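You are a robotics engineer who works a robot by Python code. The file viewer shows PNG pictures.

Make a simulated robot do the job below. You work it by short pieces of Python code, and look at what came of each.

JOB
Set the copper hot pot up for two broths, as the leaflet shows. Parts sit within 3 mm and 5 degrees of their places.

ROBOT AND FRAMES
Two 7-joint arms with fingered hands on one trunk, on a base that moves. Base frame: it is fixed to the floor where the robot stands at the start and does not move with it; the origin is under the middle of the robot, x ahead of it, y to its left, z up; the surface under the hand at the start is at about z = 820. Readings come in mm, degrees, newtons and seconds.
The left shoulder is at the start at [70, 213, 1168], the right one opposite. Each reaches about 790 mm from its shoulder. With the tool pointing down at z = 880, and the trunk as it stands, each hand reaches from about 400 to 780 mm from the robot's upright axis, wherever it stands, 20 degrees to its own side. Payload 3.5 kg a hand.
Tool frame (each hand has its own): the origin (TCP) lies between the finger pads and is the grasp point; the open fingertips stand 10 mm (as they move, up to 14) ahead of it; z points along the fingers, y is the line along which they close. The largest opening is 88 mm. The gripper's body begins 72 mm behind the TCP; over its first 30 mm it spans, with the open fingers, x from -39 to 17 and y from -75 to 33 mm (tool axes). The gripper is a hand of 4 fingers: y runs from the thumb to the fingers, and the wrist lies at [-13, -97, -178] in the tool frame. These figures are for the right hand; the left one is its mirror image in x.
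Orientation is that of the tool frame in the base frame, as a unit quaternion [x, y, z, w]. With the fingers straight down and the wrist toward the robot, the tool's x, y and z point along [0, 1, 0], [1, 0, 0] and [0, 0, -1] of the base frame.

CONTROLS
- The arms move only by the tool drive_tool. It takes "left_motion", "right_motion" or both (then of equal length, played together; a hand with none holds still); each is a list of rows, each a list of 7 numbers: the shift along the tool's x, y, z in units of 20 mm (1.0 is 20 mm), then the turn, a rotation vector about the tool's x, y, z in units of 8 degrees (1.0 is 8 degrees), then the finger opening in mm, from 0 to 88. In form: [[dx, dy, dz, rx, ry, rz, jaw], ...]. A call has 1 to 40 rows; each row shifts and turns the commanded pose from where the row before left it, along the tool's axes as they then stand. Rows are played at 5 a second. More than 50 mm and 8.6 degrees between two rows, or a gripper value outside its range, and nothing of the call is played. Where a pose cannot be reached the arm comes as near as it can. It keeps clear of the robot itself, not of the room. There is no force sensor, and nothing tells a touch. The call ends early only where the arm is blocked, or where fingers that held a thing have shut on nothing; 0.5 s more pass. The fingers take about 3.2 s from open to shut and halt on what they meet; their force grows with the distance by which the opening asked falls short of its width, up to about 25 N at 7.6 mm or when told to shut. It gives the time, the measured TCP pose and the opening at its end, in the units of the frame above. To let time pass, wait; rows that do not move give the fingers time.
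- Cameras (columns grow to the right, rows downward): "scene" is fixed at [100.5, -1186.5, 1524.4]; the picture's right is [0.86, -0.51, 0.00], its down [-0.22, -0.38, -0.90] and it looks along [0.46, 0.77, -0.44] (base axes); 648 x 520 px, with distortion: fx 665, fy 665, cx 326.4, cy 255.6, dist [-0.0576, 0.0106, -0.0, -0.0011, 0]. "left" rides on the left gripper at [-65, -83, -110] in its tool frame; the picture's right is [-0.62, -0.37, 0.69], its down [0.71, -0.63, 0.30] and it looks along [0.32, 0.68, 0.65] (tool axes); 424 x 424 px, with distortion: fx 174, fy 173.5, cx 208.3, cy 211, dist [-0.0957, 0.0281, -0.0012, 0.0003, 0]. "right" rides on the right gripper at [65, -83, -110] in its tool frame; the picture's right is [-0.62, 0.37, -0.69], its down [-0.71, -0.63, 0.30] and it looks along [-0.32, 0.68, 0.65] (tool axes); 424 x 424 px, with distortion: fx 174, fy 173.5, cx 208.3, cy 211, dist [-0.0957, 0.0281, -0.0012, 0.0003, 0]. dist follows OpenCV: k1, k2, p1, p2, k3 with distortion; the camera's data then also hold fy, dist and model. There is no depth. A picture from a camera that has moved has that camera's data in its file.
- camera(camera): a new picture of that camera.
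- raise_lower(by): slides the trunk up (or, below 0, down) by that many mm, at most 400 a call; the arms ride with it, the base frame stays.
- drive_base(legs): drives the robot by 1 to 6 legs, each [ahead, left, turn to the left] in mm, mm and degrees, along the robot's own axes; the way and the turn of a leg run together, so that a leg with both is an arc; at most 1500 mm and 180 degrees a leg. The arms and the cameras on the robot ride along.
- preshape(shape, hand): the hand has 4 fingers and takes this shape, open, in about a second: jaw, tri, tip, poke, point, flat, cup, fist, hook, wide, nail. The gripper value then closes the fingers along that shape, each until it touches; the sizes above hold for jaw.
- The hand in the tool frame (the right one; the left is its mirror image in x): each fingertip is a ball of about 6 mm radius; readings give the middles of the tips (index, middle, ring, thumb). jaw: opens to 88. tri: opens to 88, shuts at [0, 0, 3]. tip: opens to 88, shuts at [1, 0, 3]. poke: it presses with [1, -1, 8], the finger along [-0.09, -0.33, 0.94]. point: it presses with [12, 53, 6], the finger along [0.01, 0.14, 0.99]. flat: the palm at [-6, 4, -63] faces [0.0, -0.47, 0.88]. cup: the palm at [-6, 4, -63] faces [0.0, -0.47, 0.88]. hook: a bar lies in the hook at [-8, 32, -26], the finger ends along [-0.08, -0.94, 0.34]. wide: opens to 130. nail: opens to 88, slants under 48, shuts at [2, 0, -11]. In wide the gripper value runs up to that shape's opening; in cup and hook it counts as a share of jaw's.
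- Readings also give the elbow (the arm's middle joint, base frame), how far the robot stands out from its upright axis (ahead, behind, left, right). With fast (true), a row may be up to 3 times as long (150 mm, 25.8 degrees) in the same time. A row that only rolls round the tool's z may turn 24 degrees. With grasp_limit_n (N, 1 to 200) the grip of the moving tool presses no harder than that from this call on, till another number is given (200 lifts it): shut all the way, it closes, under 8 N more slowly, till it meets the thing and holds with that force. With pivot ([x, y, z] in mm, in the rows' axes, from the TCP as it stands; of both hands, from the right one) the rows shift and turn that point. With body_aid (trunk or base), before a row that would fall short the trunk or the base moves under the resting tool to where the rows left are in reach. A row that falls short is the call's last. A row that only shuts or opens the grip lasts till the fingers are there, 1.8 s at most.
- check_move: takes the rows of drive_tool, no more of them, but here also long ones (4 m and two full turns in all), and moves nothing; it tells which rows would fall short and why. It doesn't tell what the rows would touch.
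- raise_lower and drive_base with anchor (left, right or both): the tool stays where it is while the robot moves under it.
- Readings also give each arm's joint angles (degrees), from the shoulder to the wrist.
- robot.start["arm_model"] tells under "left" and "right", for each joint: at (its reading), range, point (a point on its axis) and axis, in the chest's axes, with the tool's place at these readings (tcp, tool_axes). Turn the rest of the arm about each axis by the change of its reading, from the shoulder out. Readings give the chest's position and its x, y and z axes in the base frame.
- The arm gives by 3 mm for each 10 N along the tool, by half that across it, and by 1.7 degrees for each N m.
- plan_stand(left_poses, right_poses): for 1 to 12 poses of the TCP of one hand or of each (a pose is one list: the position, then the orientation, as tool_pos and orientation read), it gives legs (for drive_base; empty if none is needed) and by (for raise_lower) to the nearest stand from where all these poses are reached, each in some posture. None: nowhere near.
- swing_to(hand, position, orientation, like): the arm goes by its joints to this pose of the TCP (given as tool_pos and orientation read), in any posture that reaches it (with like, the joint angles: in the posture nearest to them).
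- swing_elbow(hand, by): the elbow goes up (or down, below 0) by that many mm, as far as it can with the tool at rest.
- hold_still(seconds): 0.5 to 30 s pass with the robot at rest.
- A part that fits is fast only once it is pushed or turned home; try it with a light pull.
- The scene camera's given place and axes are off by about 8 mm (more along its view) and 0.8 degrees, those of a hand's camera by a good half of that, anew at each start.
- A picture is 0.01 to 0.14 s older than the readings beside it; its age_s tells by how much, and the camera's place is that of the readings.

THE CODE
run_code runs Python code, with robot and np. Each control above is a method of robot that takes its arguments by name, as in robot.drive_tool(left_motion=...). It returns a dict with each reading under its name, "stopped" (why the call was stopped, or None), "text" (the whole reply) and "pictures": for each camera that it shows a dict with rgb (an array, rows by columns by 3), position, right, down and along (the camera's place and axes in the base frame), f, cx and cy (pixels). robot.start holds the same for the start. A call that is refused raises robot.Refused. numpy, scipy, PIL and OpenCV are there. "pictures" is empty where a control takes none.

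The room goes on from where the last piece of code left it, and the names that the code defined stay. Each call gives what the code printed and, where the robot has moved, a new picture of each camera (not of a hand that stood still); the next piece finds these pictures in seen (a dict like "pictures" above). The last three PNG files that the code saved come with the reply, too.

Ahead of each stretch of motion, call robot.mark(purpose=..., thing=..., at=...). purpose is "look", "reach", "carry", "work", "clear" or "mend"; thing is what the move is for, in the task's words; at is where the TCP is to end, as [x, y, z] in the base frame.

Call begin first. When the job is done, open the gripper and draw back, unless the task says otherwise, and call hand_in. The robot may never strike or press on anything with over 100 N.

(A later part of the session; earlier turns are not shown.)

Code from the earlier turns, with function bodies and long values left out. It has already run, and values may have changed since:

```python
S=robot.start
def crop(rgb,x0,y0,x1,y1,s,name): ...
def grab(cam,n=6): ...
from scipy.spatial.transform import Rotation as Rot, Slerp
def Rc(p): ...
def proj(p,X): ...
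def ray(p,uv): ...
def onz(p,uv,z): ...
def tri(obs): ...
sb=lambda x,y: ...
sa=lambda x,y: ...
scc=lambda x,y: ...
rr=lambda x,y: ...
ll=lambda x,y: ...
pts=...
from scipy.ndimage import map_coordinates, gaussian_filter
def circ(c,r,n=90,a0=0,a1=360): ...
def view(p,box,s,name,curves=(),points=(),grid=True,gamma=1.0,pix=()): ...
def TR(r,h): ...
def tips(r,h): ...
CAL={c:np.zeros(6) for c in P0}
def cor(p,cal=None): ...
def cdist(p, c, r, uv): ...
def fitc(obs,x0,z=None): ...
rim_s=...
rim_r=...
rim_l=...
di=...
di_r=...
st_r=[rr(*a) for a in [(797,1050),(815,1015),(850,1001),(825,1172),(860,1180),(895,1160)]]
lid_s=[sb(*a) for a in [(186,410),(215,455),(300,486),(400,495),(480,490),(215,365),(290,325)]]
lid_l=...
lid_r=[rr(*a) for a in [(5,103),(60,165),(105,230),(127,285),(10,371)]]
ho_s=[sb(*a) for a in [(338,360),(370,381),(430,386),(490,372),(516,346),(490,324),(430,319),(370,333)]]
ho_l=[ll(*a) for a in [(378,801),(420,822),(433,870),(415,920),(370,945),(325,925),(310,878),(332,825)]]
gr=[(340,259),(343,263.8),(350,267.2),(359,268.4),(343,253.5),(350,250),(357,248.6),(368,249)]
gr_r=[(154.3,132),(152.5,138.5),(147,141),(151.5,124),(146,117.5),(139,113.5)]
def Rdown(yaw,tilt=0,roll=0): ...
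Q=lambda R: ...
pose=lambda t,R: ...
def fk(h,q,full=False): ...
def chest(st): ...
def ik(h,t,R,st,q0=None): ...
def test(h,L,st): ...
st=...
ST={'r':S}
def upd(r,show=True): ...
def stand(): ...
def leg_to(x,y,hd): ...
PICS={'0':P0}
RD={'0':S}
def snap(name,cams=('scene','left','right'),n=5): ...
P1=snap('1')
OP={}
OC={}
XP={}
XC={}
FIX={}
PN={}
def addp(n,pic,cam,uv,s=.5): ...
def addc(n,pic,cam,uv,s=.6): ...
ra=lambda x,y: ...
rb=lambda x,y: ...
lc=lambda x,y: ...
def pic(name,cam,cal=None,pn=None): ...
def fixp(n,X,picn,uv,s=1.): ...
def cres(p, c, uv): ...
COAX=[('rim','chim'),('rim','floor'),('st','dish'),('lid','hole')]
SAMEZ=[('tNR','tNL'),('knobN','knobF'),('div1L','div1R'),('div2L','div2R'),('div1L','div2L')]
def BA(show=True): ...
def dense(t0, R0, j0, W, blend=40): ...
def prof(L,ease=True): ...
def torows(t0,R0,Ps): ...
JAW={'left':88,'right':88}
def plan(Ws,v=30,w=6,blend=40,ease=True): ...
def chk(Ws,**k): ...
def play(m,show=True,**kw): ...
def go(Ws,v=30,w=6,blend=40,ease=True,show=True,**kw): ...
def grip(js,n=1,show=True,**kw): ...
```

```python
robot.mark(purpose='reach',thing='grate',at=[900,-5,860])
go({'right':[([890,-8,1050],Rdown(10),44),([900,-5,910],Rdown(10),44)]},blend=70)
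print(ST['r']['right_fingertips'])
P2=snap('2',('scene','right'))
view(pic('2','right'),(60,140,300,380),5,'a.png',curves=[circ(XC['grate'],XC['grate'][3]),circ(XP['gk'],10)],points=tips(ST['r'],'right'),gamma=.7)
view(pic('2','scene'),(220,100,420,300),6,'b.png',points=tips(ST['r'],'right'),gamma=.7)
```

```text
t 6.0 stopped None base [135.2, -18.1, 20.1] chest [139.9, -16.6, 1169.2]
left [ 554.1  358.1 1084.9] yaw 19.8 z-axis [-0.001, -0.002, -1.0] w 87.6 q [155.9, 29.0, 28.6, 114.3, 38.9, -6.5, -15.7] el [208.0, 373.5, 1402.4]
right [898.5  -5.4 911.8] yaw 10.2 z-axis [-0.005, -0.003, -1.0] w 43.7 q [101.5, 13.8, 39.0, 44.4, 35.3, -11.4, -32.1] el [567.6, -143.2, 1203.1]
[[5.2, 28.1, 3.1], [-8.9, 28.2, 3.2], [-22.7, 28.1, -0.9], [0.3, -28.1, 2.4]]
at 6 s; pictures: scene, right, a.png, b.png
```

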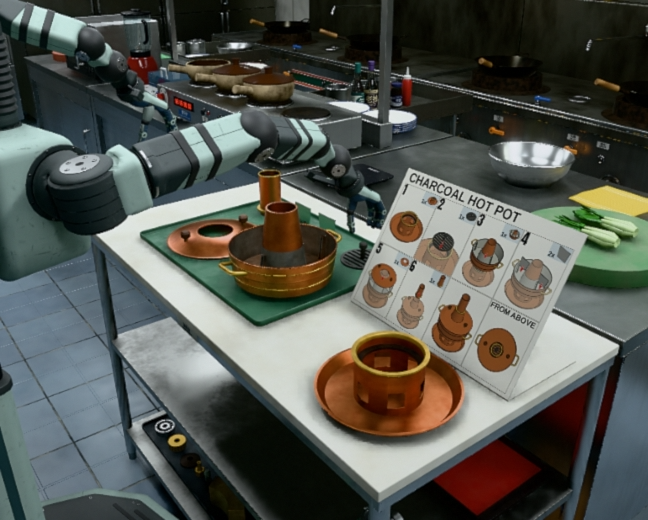

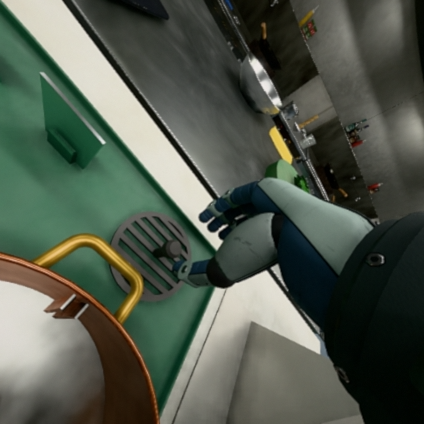

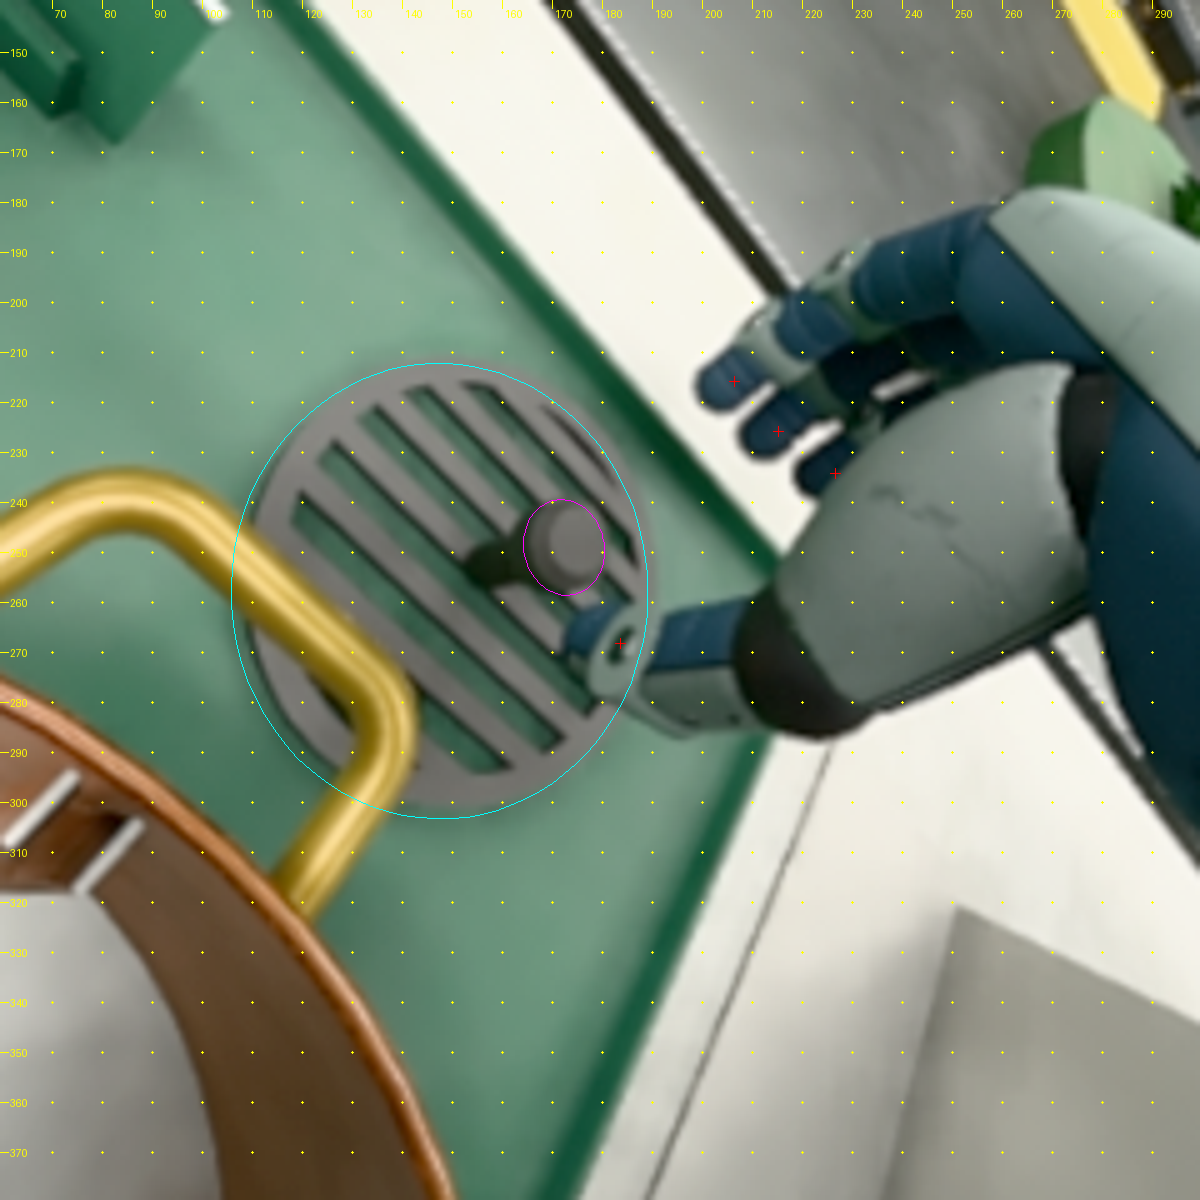

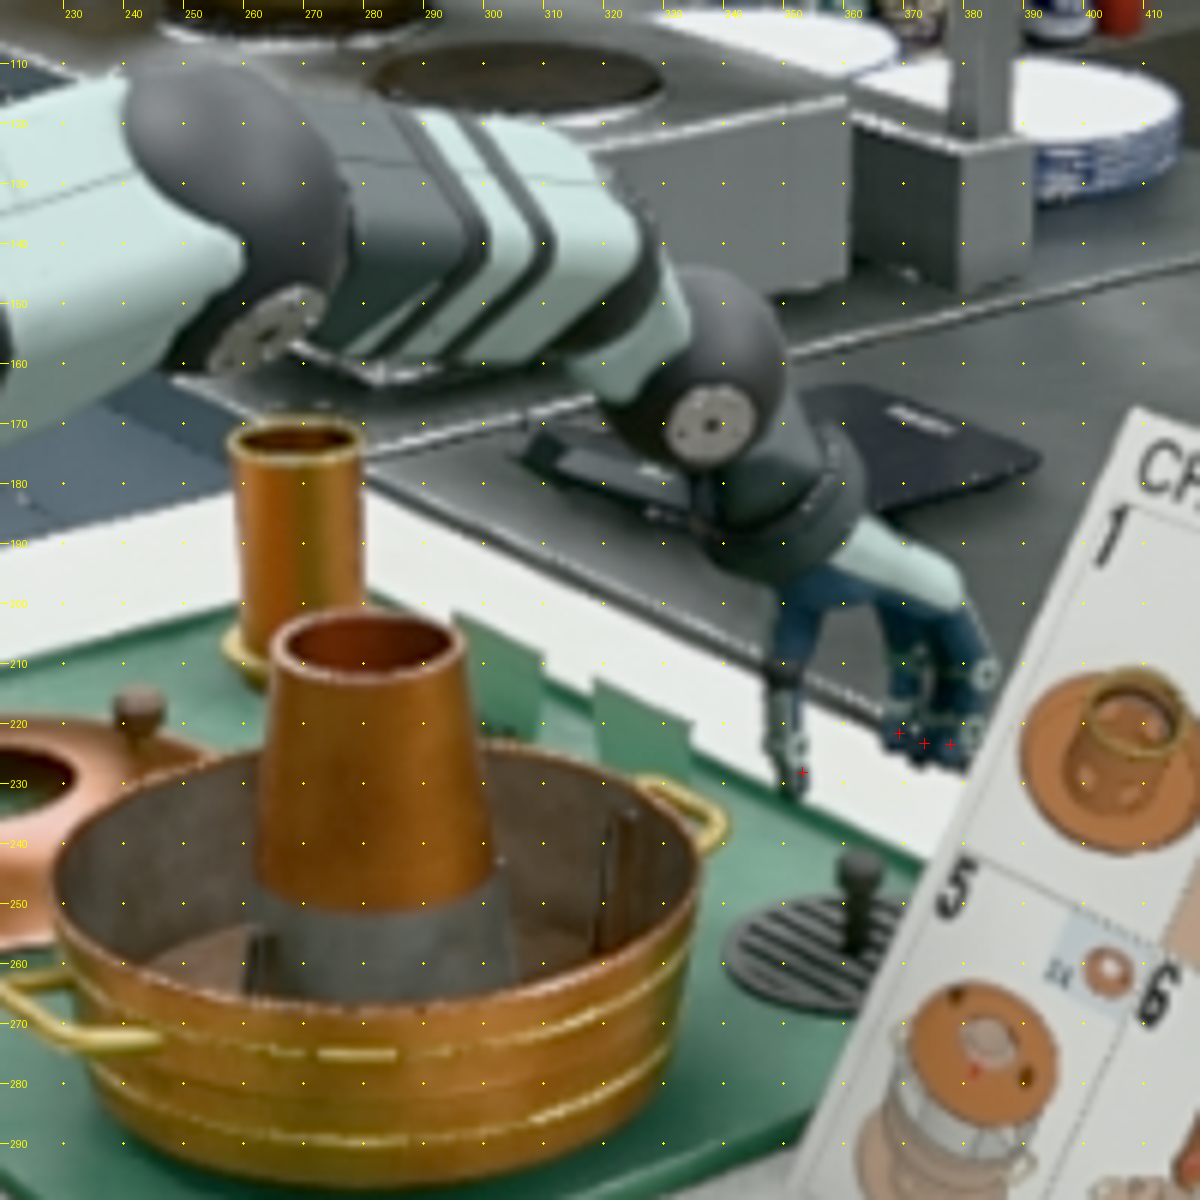

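```python
for n in '012':
    t,R=TR(RD[n],'right'); p=PICS[n]['right']; print(R.T@(p['position']-t),(Rc(p)@R).round(4).tolist())
view(pic('2','right'),(20,60,130,180),9,'a.png',gamma=.8)
view(pic('2','right'),(0,220,180,424),6,'b.png',gamma=.7,curves=[circ(XC['rim'],XC['rim'][3],200,-40,50),circ(XC['floor'],XC['floor'][3],200,-40,50)])
view(pic('2','right'),(140,190,240,300),10,'c.png',gamma=.6)
```

```text
[  65.   -82.5 -109.8] [[-0.6187, 0.3705, -0.6928], [-0.7155, -0.6299, 0.3021], [-0.3244, 0.6826, 0.6548]]
[  65.12  -83.79 -109.3 ] [[-0.6187, 0.3693, -0.6934], [-0.7149, -0.6306, 0.3021], [-0.3257, 0.6826, 0.6542]]
[  64.33  -83.18 -108.06] [[-0.619, 0.3681, -0.6938], [-0.715, -0.6296, 0.304], [-0.3249, 0.6842, 0.6529]]
at 6 s; pictures: a.png, b.png, c.png
```

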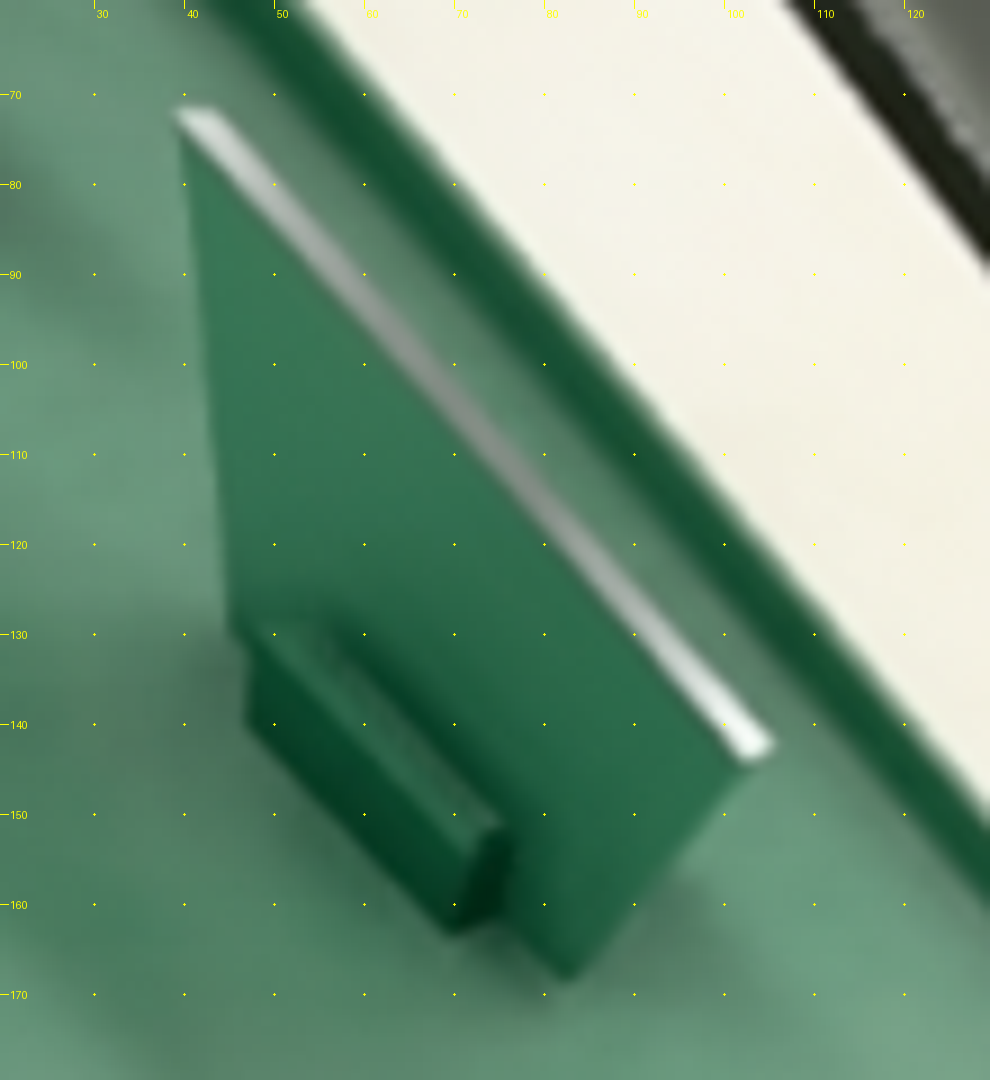

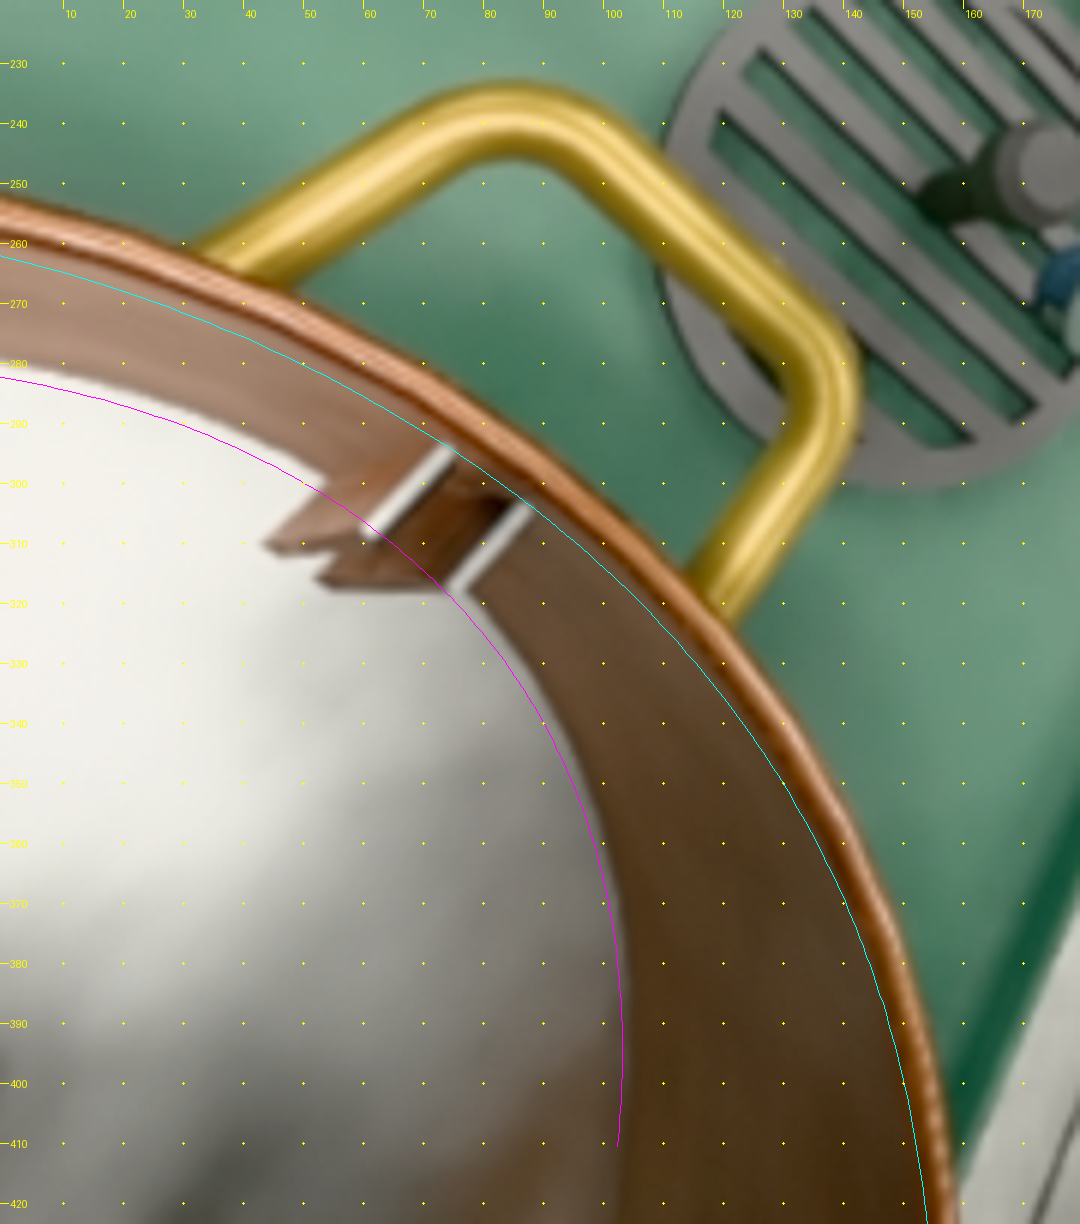

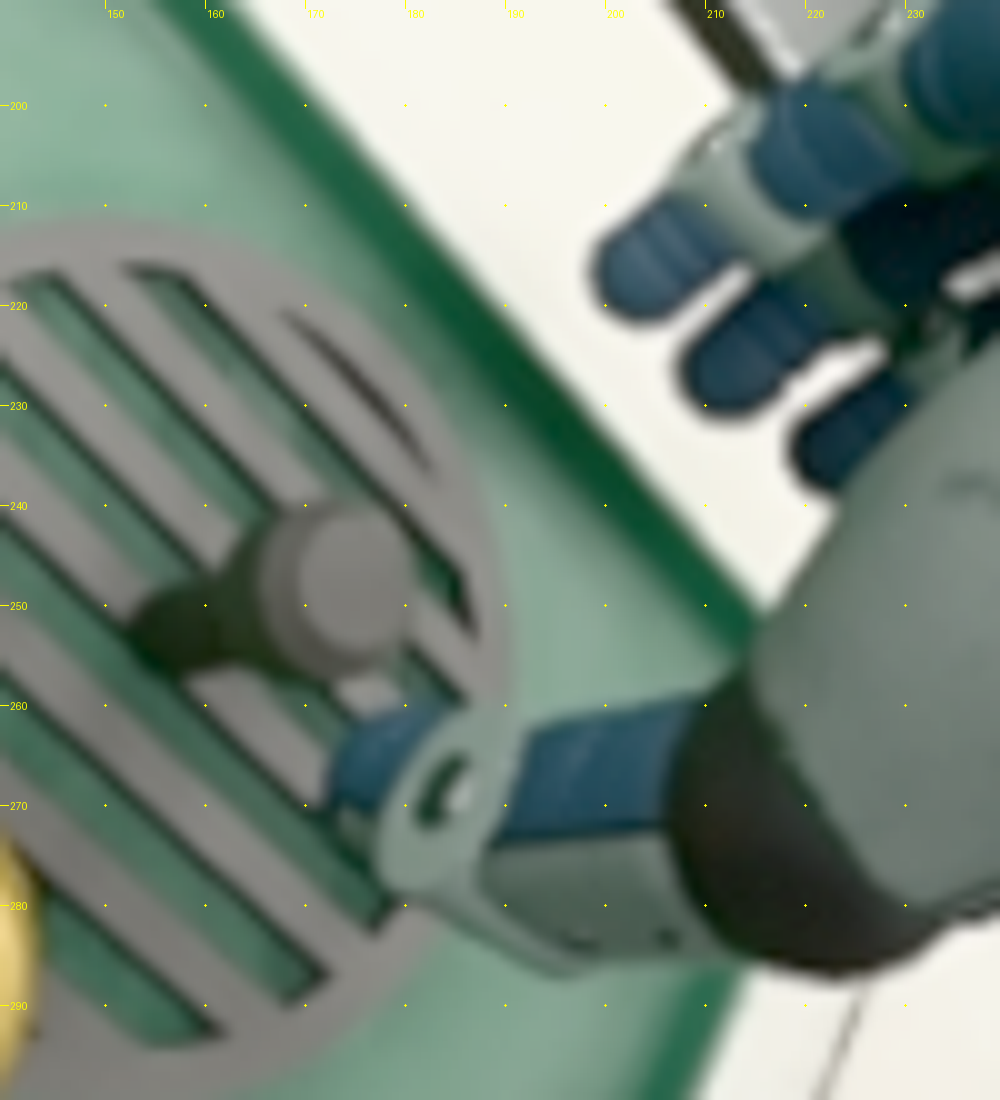

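```python
r=robot.camera(camera='right'); print([k for k in r], r['pictures']['right']['position'],PICS['2']['right']['position'])
b2=lambda x,y:(x/6-.5,220+y/6-.5)
addc('rim','2','right',[b2(*a) for a in [(10,218),(200,272),(400,368),(600,505),(740,660),(850,840),(915,1030),(945,1200)]],1.)
addc('floor','2','right',[b2(*a) for a in [(10,363),(170,402),(300,465),(540,680),(600,820),(627,980)]],1.)
addc('grate','2','right',[(150,210.7),(163,213),(175,221),(185,234.5),(190.3,251),(182,284),(170,296.3),(152,301),(138,298.7),(120,287),(111.5,270),(111.5,242),(118,229),(130,216.5)])
addc('exttop','2','scene',[(258.3,173),(262,170),(269,169.3),(276,170.2),(279.8,172.8),(276,175.3),(269,176.3),(262,175.5)])
addp('gk','2','right',(175.3,247.8)); addp('div2L','2','right',(41.2,71.7)); addp('div2R','2','right',(104.2,143.2))
addp('div2BR','2','right',(82.7,168.8)); addp('div2BR','1','right',(139,176.2)); addp('div2BL','2','right',(44.7,129.5)); addp('div2BL','1','left',(318.5,104.7)); addp('div2BR','1','left',(337.5,88),1)
fixp('rth2',tips(RD['2'],'right')[3],'2',(351.3,229.3))
for k in [('tNR','0','right'),('tNR','0','scene')]: OP[k]=(OP[k][0],1.5)
BA()
```

```text
['stopped', 'text', 'taken', 'pictures'] [ 805.8   43.5 1020.2] [ 805.8   43.5 1020.2]
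cal scene [-0.26  2.77 10.1  -0.04 -0.06 -0.19] sd [2.83 2.31 3.88 0.1  0.11 0.11]
cal left [-0.32 -2.2  -6.86  0.15 -0.29 -0.21] sd [1.52 1.43 1.85 0.15 0.15 0.15]
cal right [ 2.22  2.28  0.58 -0.15 -0.41 -0.27] sd [1.56 1.68 1.44 0.12 0.12 0.12]
p btn [1113.59  420.61  838.87] sd [3.31 3.45 2.78]
p disp [1106.29  475.74  836.1 ] sd [3.48 3.8  2.93]
p div1L [876.13 271.58 881.93] sd [1.94 2.33 1.79]
p div1R [885.16 206.98 881.87] sd [1.93 2.29 1.83]
p div2BL [888.2  165.24 823.99] sd [1.66 2.13 2.04]
p div2BR [896.13 116.03 822.51] sd [1.97 2.17 2.88]
p div2L [889.38 174.1  881.89] sd [1.67 2.2  1.77]
p div2R [898.01 108.32 881.82] sd [1.71 2.04 1.8 ]
p gk [903.94  -9.17 865.23] sd [1.71 2.01 1.93]
p knobF [729.43 284.94 862.85] sd [1.58 2.05 1.8 ]
p knobN [567.21 263.93 863.02] sd [1.42 1.88 1.8 ]
p leafBL [ 775.46 -154.87  818.95] sd [1.82 2.08 2.05]
p leafTL [ 923.52 -139.87 1082.25] sd [2.52 2.51 1.88]
p logo [1280.86  496.72  835.85] sd [4.33 4.28 3.14]
p tNL [387.58 565.71 815.97] sd [1.74 3.35 2.55]
p tNR [ 511.42 -639.13  815.84] sd [3.25 3.54 2.57]
c chim [699.26   5.15 993.57  32.25] sd [1.32 1.79 1.41 0.22]
c dish [ 659.7  -452.53  835.84  123.95] sd [1.84 2.04 1.86 0.48]
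c exttop [848.03 365.58 938.47  27.89] sd [1.86 2.38 1.84 0.42]
c floor [699.15   5.14 838.52 109.57] sd [1.34 1.79 2.33 0.35]
c grate [903.74  -9.17 824.63  53.87] sd [1.59 1.98 1.71 0.31]
c hole [648.73 274.88 849.6   44.52] sd [1.36 1.87 1.65 0.29]
c lid [648.7  274.89 830.5  121.26] sd [1.36 1.87 1.63 0.4 ]
c rim [699.27   5.06 907.01 118.7 ] sd [1.32 1.78 1.44 0.24]
c st [ 659.79 -452.52  900.5    59.73] sd [1.84 2.04 1.72 0.39]
bad [(('P', 'div1R', '0', 'left'), 0.85), (('P', 'div2L', '0', 'left'), 0.54), (('P', 'div2R', '0', 'left'), 0.57), (('P', 'leafBL', '0', 'right'), 0.82), (('P', 'div1L', '1', 'right'), 0.67), (('P', 'tNR', '0', 'scene'), 1.32), (('P', 'tNR', '0', 'right'), 3.58), (('P', 'rth0', '0', 'scene'), 0.61), (('P', 'rth2', '2', 'scene'), 0.66), (('C', 'rim', '0', 'right'), 0.84), (('C', 'rim', '0', 'left'), 0.82), (('C', 'st', '0', 'right'), 0.65), (('C', 'dish', '0', 'scene'), 0.83), (('C', 'dish', '0', 'right'), 0.71), (('C', 'lid', '0', 'left'), 0.86), (('C', 'lid', '0', 'right'), 0.67), (('C', 'grate', '0', 'right'), 0.66), (('C', 'rim', '1', 'right'), 0.54), (('C', 'chim', '0', 'left'), 0.69), (('C', 'grate', '1', 'left'), 0.51), (('C', 'lid', '1', 'right'), 0.57), (('C', 'lid', '1', 'left'), 0.74), (('C', 'rim', '2', 'right'), 0.64), (('C', 'floor', '2', 'right'), 0.53)]
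at 6 s; pictures: none, as the robot has not moved
```

```python
def snapuv(p,uv,nrm,mode,rng=2.5,tw=1.5):
    img=p['rgb'].astype(float); s=np.arange(-rng-2,rng+2.01,.1); out=[];strg=[]
    for q,n in zip(uv,nrm):
        t=np.array([-n[1],n[0]]); G=q+s[:,None,None]*n+np.linspace(-tw,tw,7)[None,:,None]*t
        pr=np.stack([map_coordinates(img[...,c],[G[...,1],G[...,0]],order=1,mode='nearest').mean(1) for c in range(3)],1)
        if mode=='edge': v=np.linalg.norm(gaussian_filter(pr,(5,0),order=(1,0)),axis=1)
        else: v=-gaussian_filter(pr[:,0],mode*10,order=2,mode='nearest')
        v=np.where(abs(s)<=rng,v,-1e9); i=np.argmax(v); out.append(q+s[i]*n); strg.append(v[i])
    return np.array(out),np.array(strg)
def cnorm(p,c,uv):
    X=onz(p,uv,c[2]); d=X[:,:2]-c[:2]; u=d/np.linalg.norm(d,axis=1)[:,None]
    t=proj(p,X+np.c_[-u[:,1],u[:,0],0*u[:,0]]*.2)-proj(p,X); t/=np.linalg.norm(t,axis=1)[:,None]; return np.c_[t[:,1],-t[:,0]]
MODE=dict(rim=.8,chim=1.,st=1.6,dish=.8,lid='edge',hole='edge',grate='edge',floor='edge',exttop=.8)
OC0=dict(OC)
for (n,a,b),(uv,s) in OC0.items():
    p=pic(a,b); m=MODE[n]
    if (n,a)==('rim','2'): m=2.
    if n=='dish': m='edge'
    q,g=snapuv(p,uv,cnorm(p,XC[n],uv),m,2.0); OC[(n,a,b)]=(q,.5 if (n,a)!=('rim','2') else 1.)
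BA()
def ov(a,b,box,s,name,**k): view(pic(a,b),box,s,name,curves=[circ(XC[n],XC[n][3]) for n in XC if (n,a,b) in OC],points=[XP[n] for n in XP if (n,a,b) in OP],pix=np.concatenate([v[0] for kk,v in OC.items() if kk[1:]==(a,b)]),grid=False,**k)
ov('0','right',(0,0,260,360),4,'a.png'); ov('0','scene',(130,160,480,520),4,'b.png'); ov('0','left',(150,20,424,424),3.5,'c.png')
```

```text
cal scene [-2.65  1.16 14.74 -0.   -0.16 -0.11] sd [2.75 2.19 3.74 0.09 0.11 0.11]
cal left [ 0.96 -2.78 -6.89 -0.06 -0.36 -0.36] sd [1.47 1.39 1.81 0.14 0.14 0.14]
cal right [ 3.68  3.65 -0.06 -0.12 -0.44 -0.19] sd [1.53 1.64 1.4  0.12 0.12 0.12]
p btn [1110.88  415.6   841.01] sd [3.23 3.37 2.71]
p disp [1103.61  470.38  838.23] sd [3.42 3.73 2.86]
p div1L [874.72 268.47 883.36] sd [1.91 2.3  1.75]
p div1R [883.83 204.05 883.29] sd [1.91 2.25 1.79]
p div2BL [886.89 162.47 825.78] sd [1.62 2.09 1.99]
p div2BR [894.72 113.49 824.51] sd [1.93 2.13 2.82]
p div2L [888.08 171.35 883.34] sd [1.64 2.16 1.73]
p div2R [896.71 105.96 883.28] sd [1.69 2.01 1.76]
p gk [902.72 -10.96 866.84] sd [1.68 1.97 1.89]
p knobF [729.18 282.35 863.49] sd [1.55 2.01 1.76]
p knobN [567.73 261.99 863.62] sd [1.39 1.84 1.76]
p leafBL [ 774.28 -156.84  821.58] sd [1.78 2.04 2.01]
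p leafTL [ 920.87 -141.84 1083.98] sd [2.46 2.45 1.82]
p logo [1276.86  490.58  838.31] sd [4.22 4.19 3.06]
p tNL [389.85 564.14 815.82] sd [1.69 3.23 2.44]
p tNR [ 512.71 -636.77  815.73] sd [3.13 3.37 2.47]
c chim [698.79   3.1  994.34  32.37] sd [1.29 1.75 1.37 0.19]
c dish [ 657.72 -454.01  840.69  122.18] sd [1.79 1.99 1.79 0.46]
c exttop [847.95 363.73 938.55  29.24] sd [1.76 2.27 1.74 0.37]
c floor [698.79   3.06 838.46 108.93] sd [1.31 1.75 1.97 0.29]
c grate [903.42 -11.57 824.31  54.37] sd [1.55 1.94 1.64 0.29]
c hole [649.17 272.68 850.17  44.06] sd [1.32 1.82 1.58 0.25]
c lid [649.21 272.55 831.38 119.97] sd [1.31 1.82 1.56 0.36]
c rim [698.86   3.03 908.75 118.16] sd [1.29 1.75 1.41 0.23]
c st [ 657.81 -453.97  905.46   59.73] sd [1.78 1.99 1.65 0.33]
bad [(('P', 'div1L', '0', 'left'), 0.69), (('P', 'div1R', '0', 'left'), 0.99), (('P', 'div2L', '0', 'left'), 0.83), (('P', 'div2R', '0', 'left'), 0.85), (('P', 'leafBL', '0', 'right'), 0.69), (('P', 'div1L', '1', 'right'), 0.66), (('P', 'tNR', '0', 'scene'), 1.01), (('P', 'tNR', '0', 'right'), 2.46), (('P', 'rth0', '0', 'scene'), 0.69), (('P', 'rth2', '2', 'scene'), 0.53), (('C', 'rim', '0', 'scene'), 0.75), (('C', 'rim', '0', 'right'), 1.42), (('C', 'rim', '0', 'left'), 1.85), (('C', 'dish', '0', 'scene'), 1.46), (('C', 'dish', '0', 'right'), 0.84), (('C', 'lid', '0', 'left'), 0.73), (('C', 'hole', '0', 'scene'), 0.51), (('C', 'hole', '0', 'left'), 0.71), (('C', 'grate', '0', 'scene'), 0.54), (('C', 'grate', '0', 'right'), 1.42), (('C', 'chim', '0', 'left'), 0.83), (('C', 'grate', '1', 'right'), 1.09), (('C', 'grate', '1', 'left'), 1.06), (('C', 'lid', '1', 'right'), 0.77), (('C', 'lid', '1', 'left'), 0.73), (('C', 'grate', '2', 'right'), 0.99)]
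at 6 s; pictures: a.png, b.png, c.png
```

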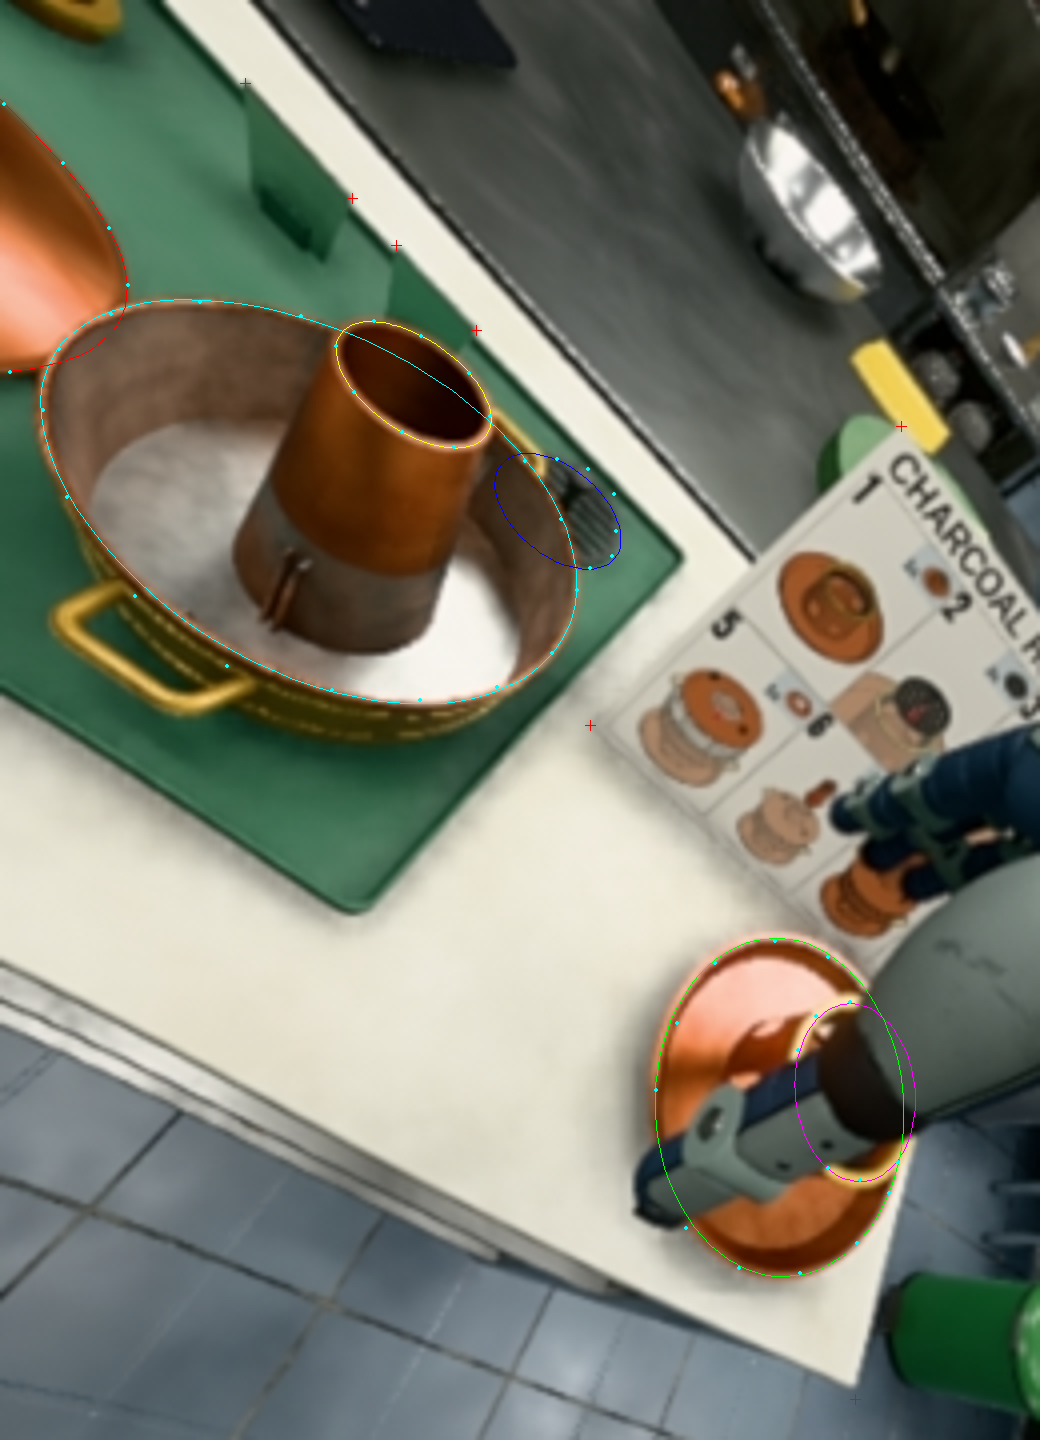

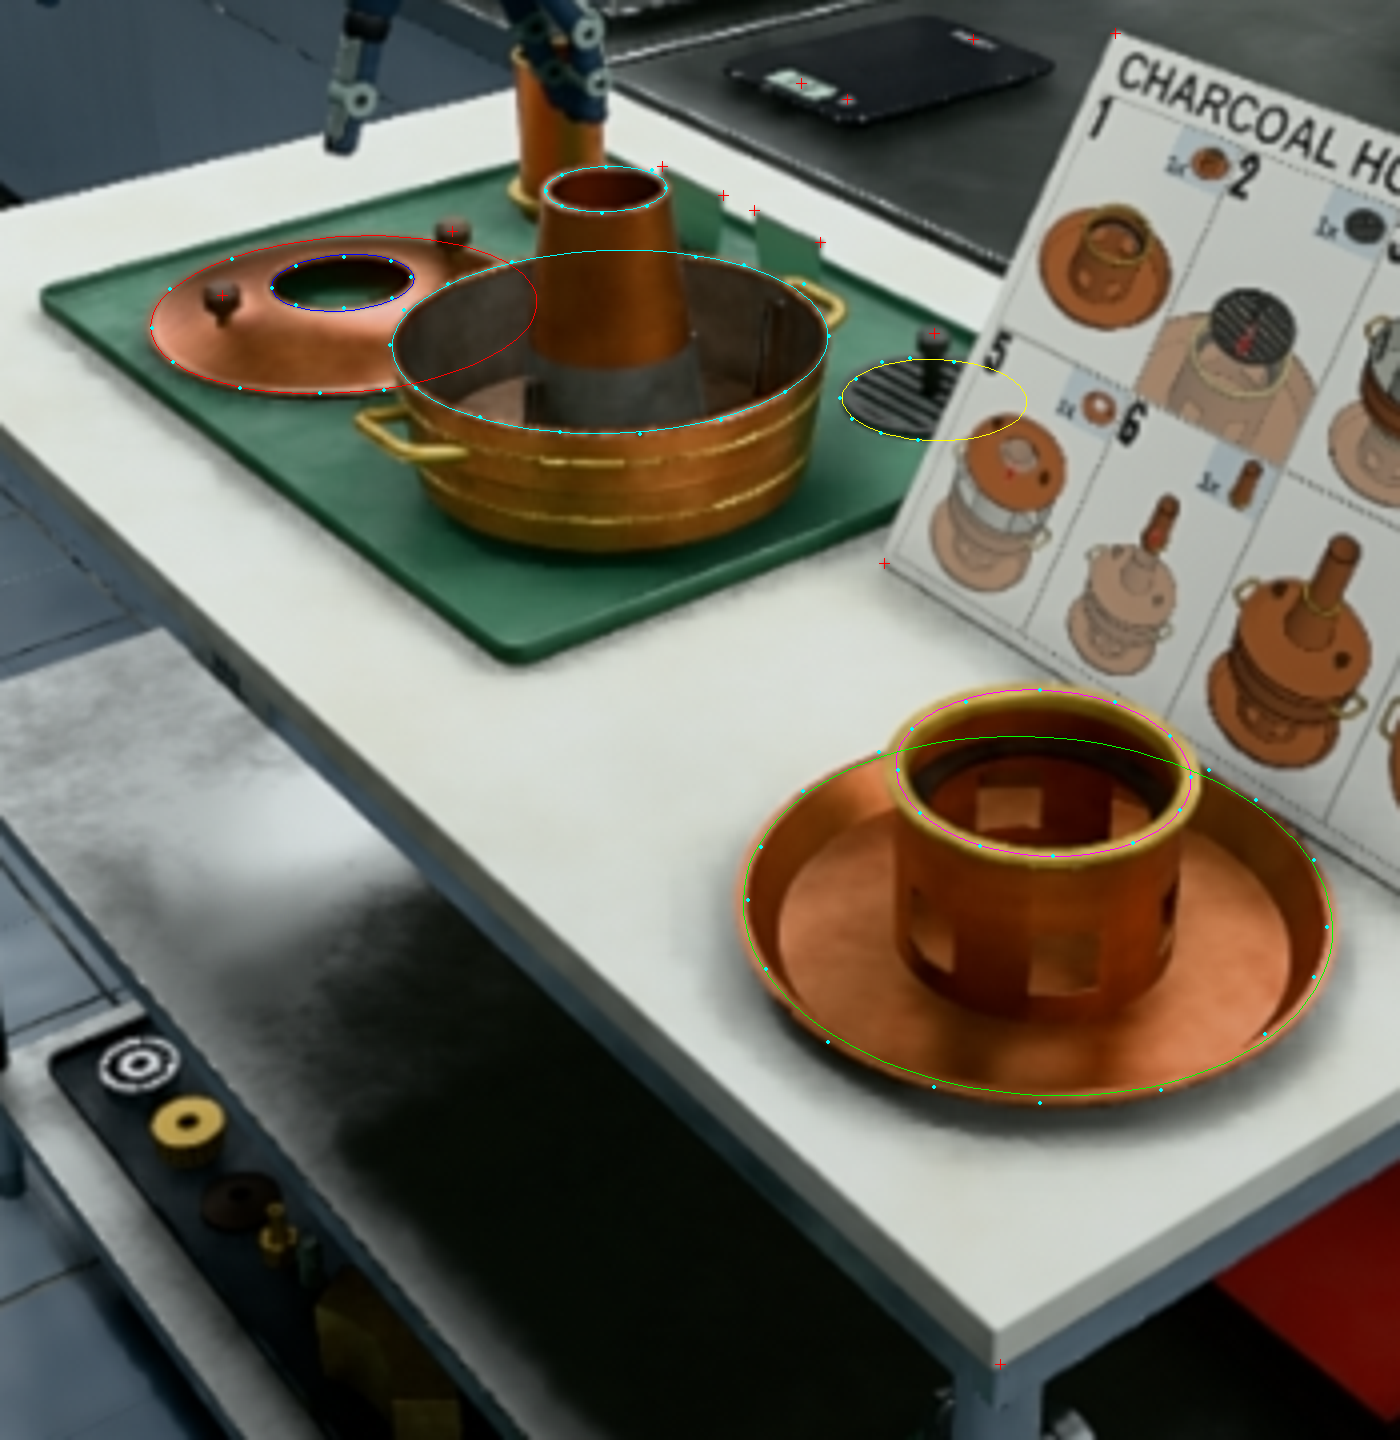

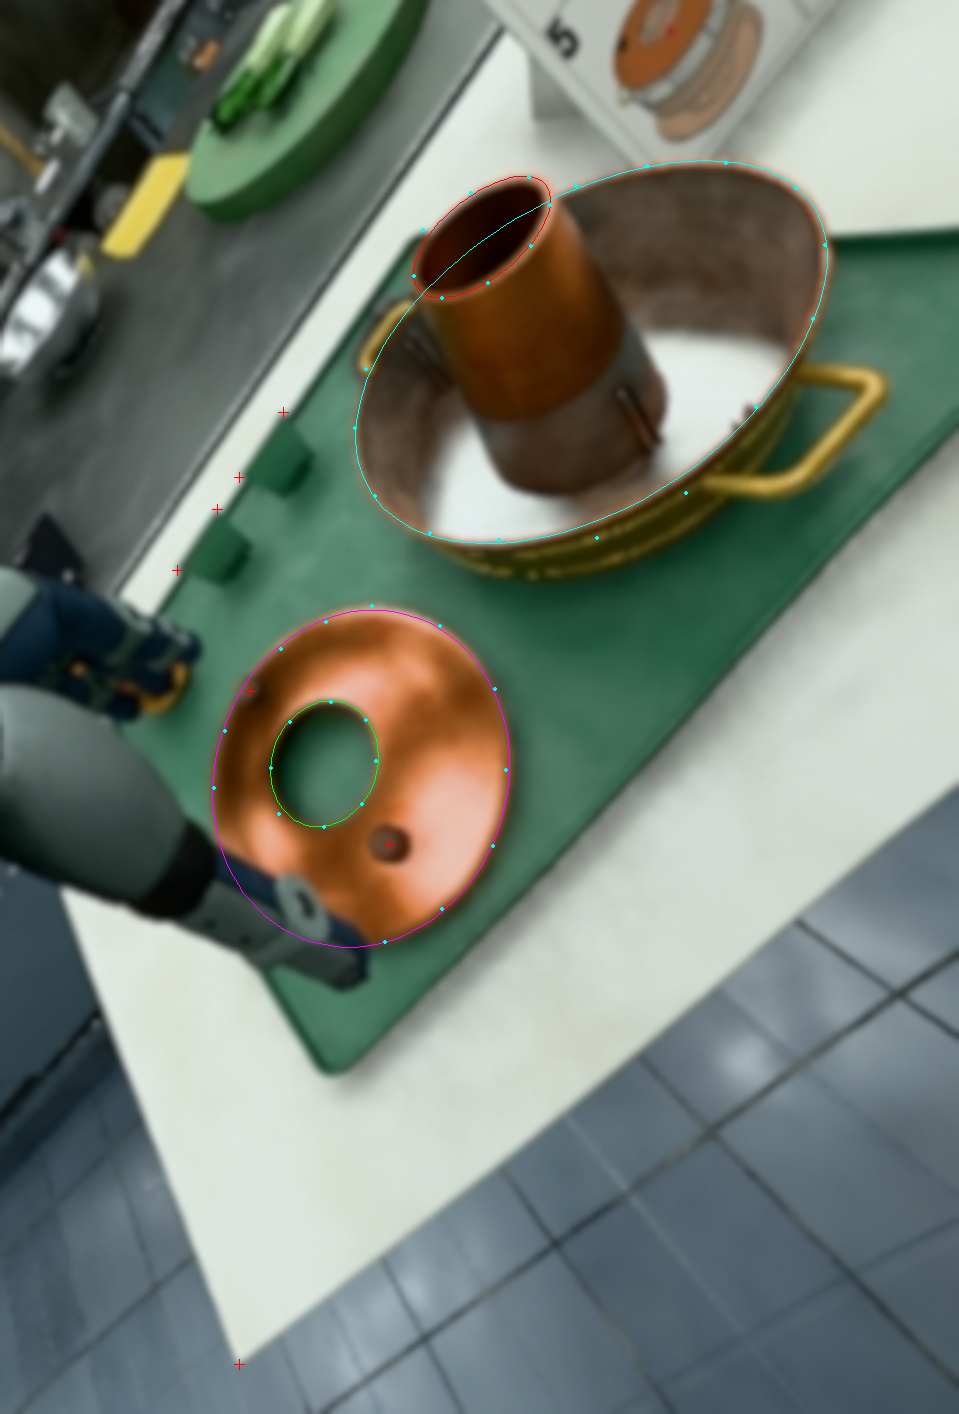

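```python
addp('tNR','0','scene',(378.3,492.3)); addp('tNR','0','right',(213.3,346.3))
for k,(uv,s) in OC0.items():
    q=OC[k][0]; ok=np.linalg.norm(q-uv,axis=1)<1.0; q=np.where(ok[:,None],q,uv)
    if k[0] in('dish','lid','grate'): OC[k]=(uv,1.0)
    else:
        e=cres(pic(k[1],k[2]),XC[k[0]],q); keep=abs(e)<(1.2 if k[1]!='2' else 3); OC[k]=(q[keep],OC[k][1])
CT={'right':np.array([65.,-82.7,-109.8]),'left':np.array([-65.,-82.7,-109.8])}
CR={'right':Rc(PICS['0']['right'])@TR(S,'right')[1]}
CR['left']=np.diag([-1,1,1])@CR['right']@np.diag([-1,1,1])
def toolcam(name,h):
    p=PICS[name][h]; R=Rc(p).T@CR[h]; return p['position']-R@CT[h],R
for n in '012':
    for h in PICS[n]:
        if h!='scene':
            t,R=toolcam(n,h); t2,R2=TR(RD[n],h); print(n,h,t,t2-t,np.degrees(Rot.from_matrix(R2@R.T).as_rotvec()))
def tipobs(name,h,i,uv,s=1.2):
    t,R=toolcam(name,h); n='tip%s%s%d'%(name,h,i); FIX[n]=t+R@np.array(RD[name][h+'_fingertips'][i]); addp(n,name,h,uv,s); print('nominal',proj(PICS[name][h],FIX[n]),'seen',uv)
tipobs('2','right',0,(204.2,216.4)); tipobs('2','right',1,(212.7,226.3))
BA()
```

```text
0 left [ 520.31  212.75 1085.38] [ 0.59 -0.05 -1.28] [ 0.13  0.08 -0.14]
0 right [ 514.3 -226.3 1142.2] [-0.2 -0.   0. ] [-0. -0. -0.]
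1 left [ 552.51  356.33 1084.58] [1.39 1.27 0.62] [-0.04  0.12 -0.07]
1 right [ 696.58  -56.92 1142.39] [1.02 0.42 0.41] [0.02 0.05 0.07]
2 right [898.4   -6.16 910.3 ] [0.1  0.76 1.5 ] [-0.03  0.16  0.04]
nominal [[208.13 218.29]] seen (204.2, 216.4)
nominal [[216.83 228.12]] seen (212.7, 226.3)
cal scene [-1.17  3.06 12.15 -0.08 -0.11 -0.1 ] sd [2.71 2.23 3.67 0.09 0.1  0.1 ]
cal left [ 0.6  -1.61 -6.86 -0.03 -0.21 -0.25] sd [1.36 1.28 1.39 0.15 0.15 0.15]
cal right [ 3.52  2.65  0.5  -0.19 -0.36 -0.25] sd [0.92 0.89 1.29 0.12 0.12 0.11]
p btn [1113.01  419.45  840.54] sd [3.21 2.75 2.61]
p disp [1105.72  474.5   837.77] sd [3.41 3.18 2.77]
p div1L [875.9  270.85 882.92] sd [1.79 1.54 1.54]
p div1R [884.97 206.25 882.86] sd [1.77 1.45 1.58]
p div2BL [888.3  164.66 824.9 ] sd [1.44 1.19 1.85]
p div2BR [896.28 115.48 823.26] sd [1.77 1.26 2.77]
p div2L [889.41 173.38 882.87] sd [1.45 1.29 1.51]
p div2R [898.01 107.61 882.8 ] sd [1.47 1.02 1.54]
p gk [903.83  -9.66 866.5 ] sd [1.41 0.96 1.65]
p knobF [729.62 284.48 863.28] sd [1.4  1.26 1.58]
p knobN [567.64 263.6  863.42] sd [1.26 1.21 1.59]
p leafBL [ 775.54 -155.36  820.32] sd [1.5  1.28 1.83]
p leafTL [ 922.58 -140.53 1083.39] sd [2.31 1.73 1.58]
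p logo [1279.81  495.21  837.87] sd [4.26 3.65 2.98]
p tNL [389.18 563.81 817.4 ] sd [1.69 2.83 1.85]
p tNR [ 519.05 -626.23  817.37] sd [1.64 1.91 1.83]
c chim [699.58   4.48 993.92  32.36] sd [1.01 0.82 1.08 0.19]
c dish [ 659.7  -452.68  837.3   123.71] sd [1.39 1.33 1.66 0.61]
c exttop [849.41 366.48 938.23  29.1 ] sd [1.67 1.51 1.54 0.37]
c floor [699.6    4.44 838.41 109.07] sd [1.01 0.83 1.82 0.3 ]
c grate [903.78  -9.65 825.74  53.81] sd [1.34 0.94 1.59 0.43]
c hole [649.35 274.81 849.68  44.18] sd [1.18 1.06 1.41 0.26]
c lid [649.32 274.79 830.51 121.26] sd [1.18 1.07 1.51 0.49]
c rim [699.67   4.42 907.92 118.48] sd [1.   0.81 1.14 0.23]
c st [ 659.74 -452.67  903.15   60.12] sd [1.38 1.32 1.4  0.35]
bad [(('P', 'div1L', '0', 'left'), 0.6), (('P', 'div1R', '0', 'left'), 0.93), (('P', 'div2L', '0', 'left'), 0.73), (('P', 'div2R', '0', 'left'), 0.76), (('P', 'leafBL', '0', 'right'), 0.74), (('P', 'div1L', '1', 'right'), 0.66), (('P', 'rth0', '0', 'scene'), 0.69), (('P', 'div2BR', '1', 'left'), 0.5), (('C', 'rim', '0', 'left'), 0.6), (('C', 'st', '0', 'right'), 0.58), (('C', 'dish', '0', 'scene'), 0.86), (('C', 'dish', '0', 'right'), 0.71), (('C', 'lid', '0', 'left'), 0.86), (('C', 'lid', '0', 'right'), 0.72), (('C', 'grate', '0', 'right'), 0.6), (('C', 'grate', '1', 'left'), 0.54), (('C', 'lid', '1', 'right'), 0.6), (('C', 'lid', '1', 'left'), 0.81), (('C', 'rim', '2', 'right'), 0.54)]
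at 6 s; pictures: none, as the robot has not moved
```

```python
for a,b in [((119.5,237.5),(172,287)),((126,227.3),(179,279.5)),((144.5,216.3),(186,259.5))]:
    X=onz(pic('2','right'),[a,b],827); d=X[0]-X[1]; print('bars',np.degrees(np.arctan2(d[1],d[0])))
def fuse(name,h):
    # average the two noisy readings of the tool pose
    t,R=toolcam(name,h); t2,R2=TR(RD[name],h); r=dict(ST['r']); r[h+'_tool_pos']=list((t+t2)/2); r[h+'_orientation']=Rot.from_matrix([R,R2]).mean().as_quat().tolist(); ST['r']=r; return TR(r,h)
fuse('2','right')
go({'right':[([903.5,-7.7,890],Rdown(10),40),([903.5,-7.7,861.5],Rdown(10),34)]},v=16,blend=10)
r=grip({'right':0},2,grasp_limit_n=15); print(r['right_fingertips'])
P3=snap('3',('scene','right'))
view(pic('3','right'),(80,160,280,360),6,'a.png',curves=[circ(XC['grate'],XC['grate'][3]),circ(XP['gk'],7)],points=tips(ST['r'],'right'),gamma=.6)
view(pic('3','scene'),(320,200,400,280),12,'b.png',points=tips(ST['r'],'right'),gamma=.6)
```

```text
bars 97.10723728181874
bars 96.97716817984575
bars 97.41626534474577
t 7.3 stopped None base [135.2, -18.1, 20.1] chest [140.1, -16.6, 1169.2]
left [ 554.2  358.  1084.9] yaw 19.8 z-axis [-0.001, -0.002, -1.0] w 87.6 q [155.9, 29.0, 28.6, 114.4, 38.9, -6.5, -15.7] el [208.6, 373.0, 1398.6]
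right [904.9  -7.  860.4] yaw 9.8 z-axis [0.002, -0.001, -1.0] w 32.8 q [93.2, 11.1, 37.3, 35.7, 30.7, -11.9, -31.4] el [565.9, -133.8, 1161.3]
t 9.1 stopped None base [135.2, -18.1, 20.1] chest [139.8, -16.4, 1169.2]
left [ 553.2  358.5 1084.5] yaw 19.8 z-axis [-0.001, -0.002, -1.0] w 87.6 q [155.9, 29.0, 28.6, 114.3, 38.9, -6.5, -15.7] el [208.6, 373.0, 1398.6]
right [904.6  -6.7 860.8] yaw 9.8 z-axis [0.002, -0.001, -1.0] w 11.6 q [93.2, 11.2, 37.4, 35.8, 30.8, -11.8, -31.4] el [565.9, -133.8, 1161.3]
[[5.1, 9.4, 3.5], [-8.8, 9.5, 2.6], [-23.0, 4.3, -0.3], [-0.1, -15.3, 1.8]]
at 9 s; pictures: scene, right, a.png, b.png
```

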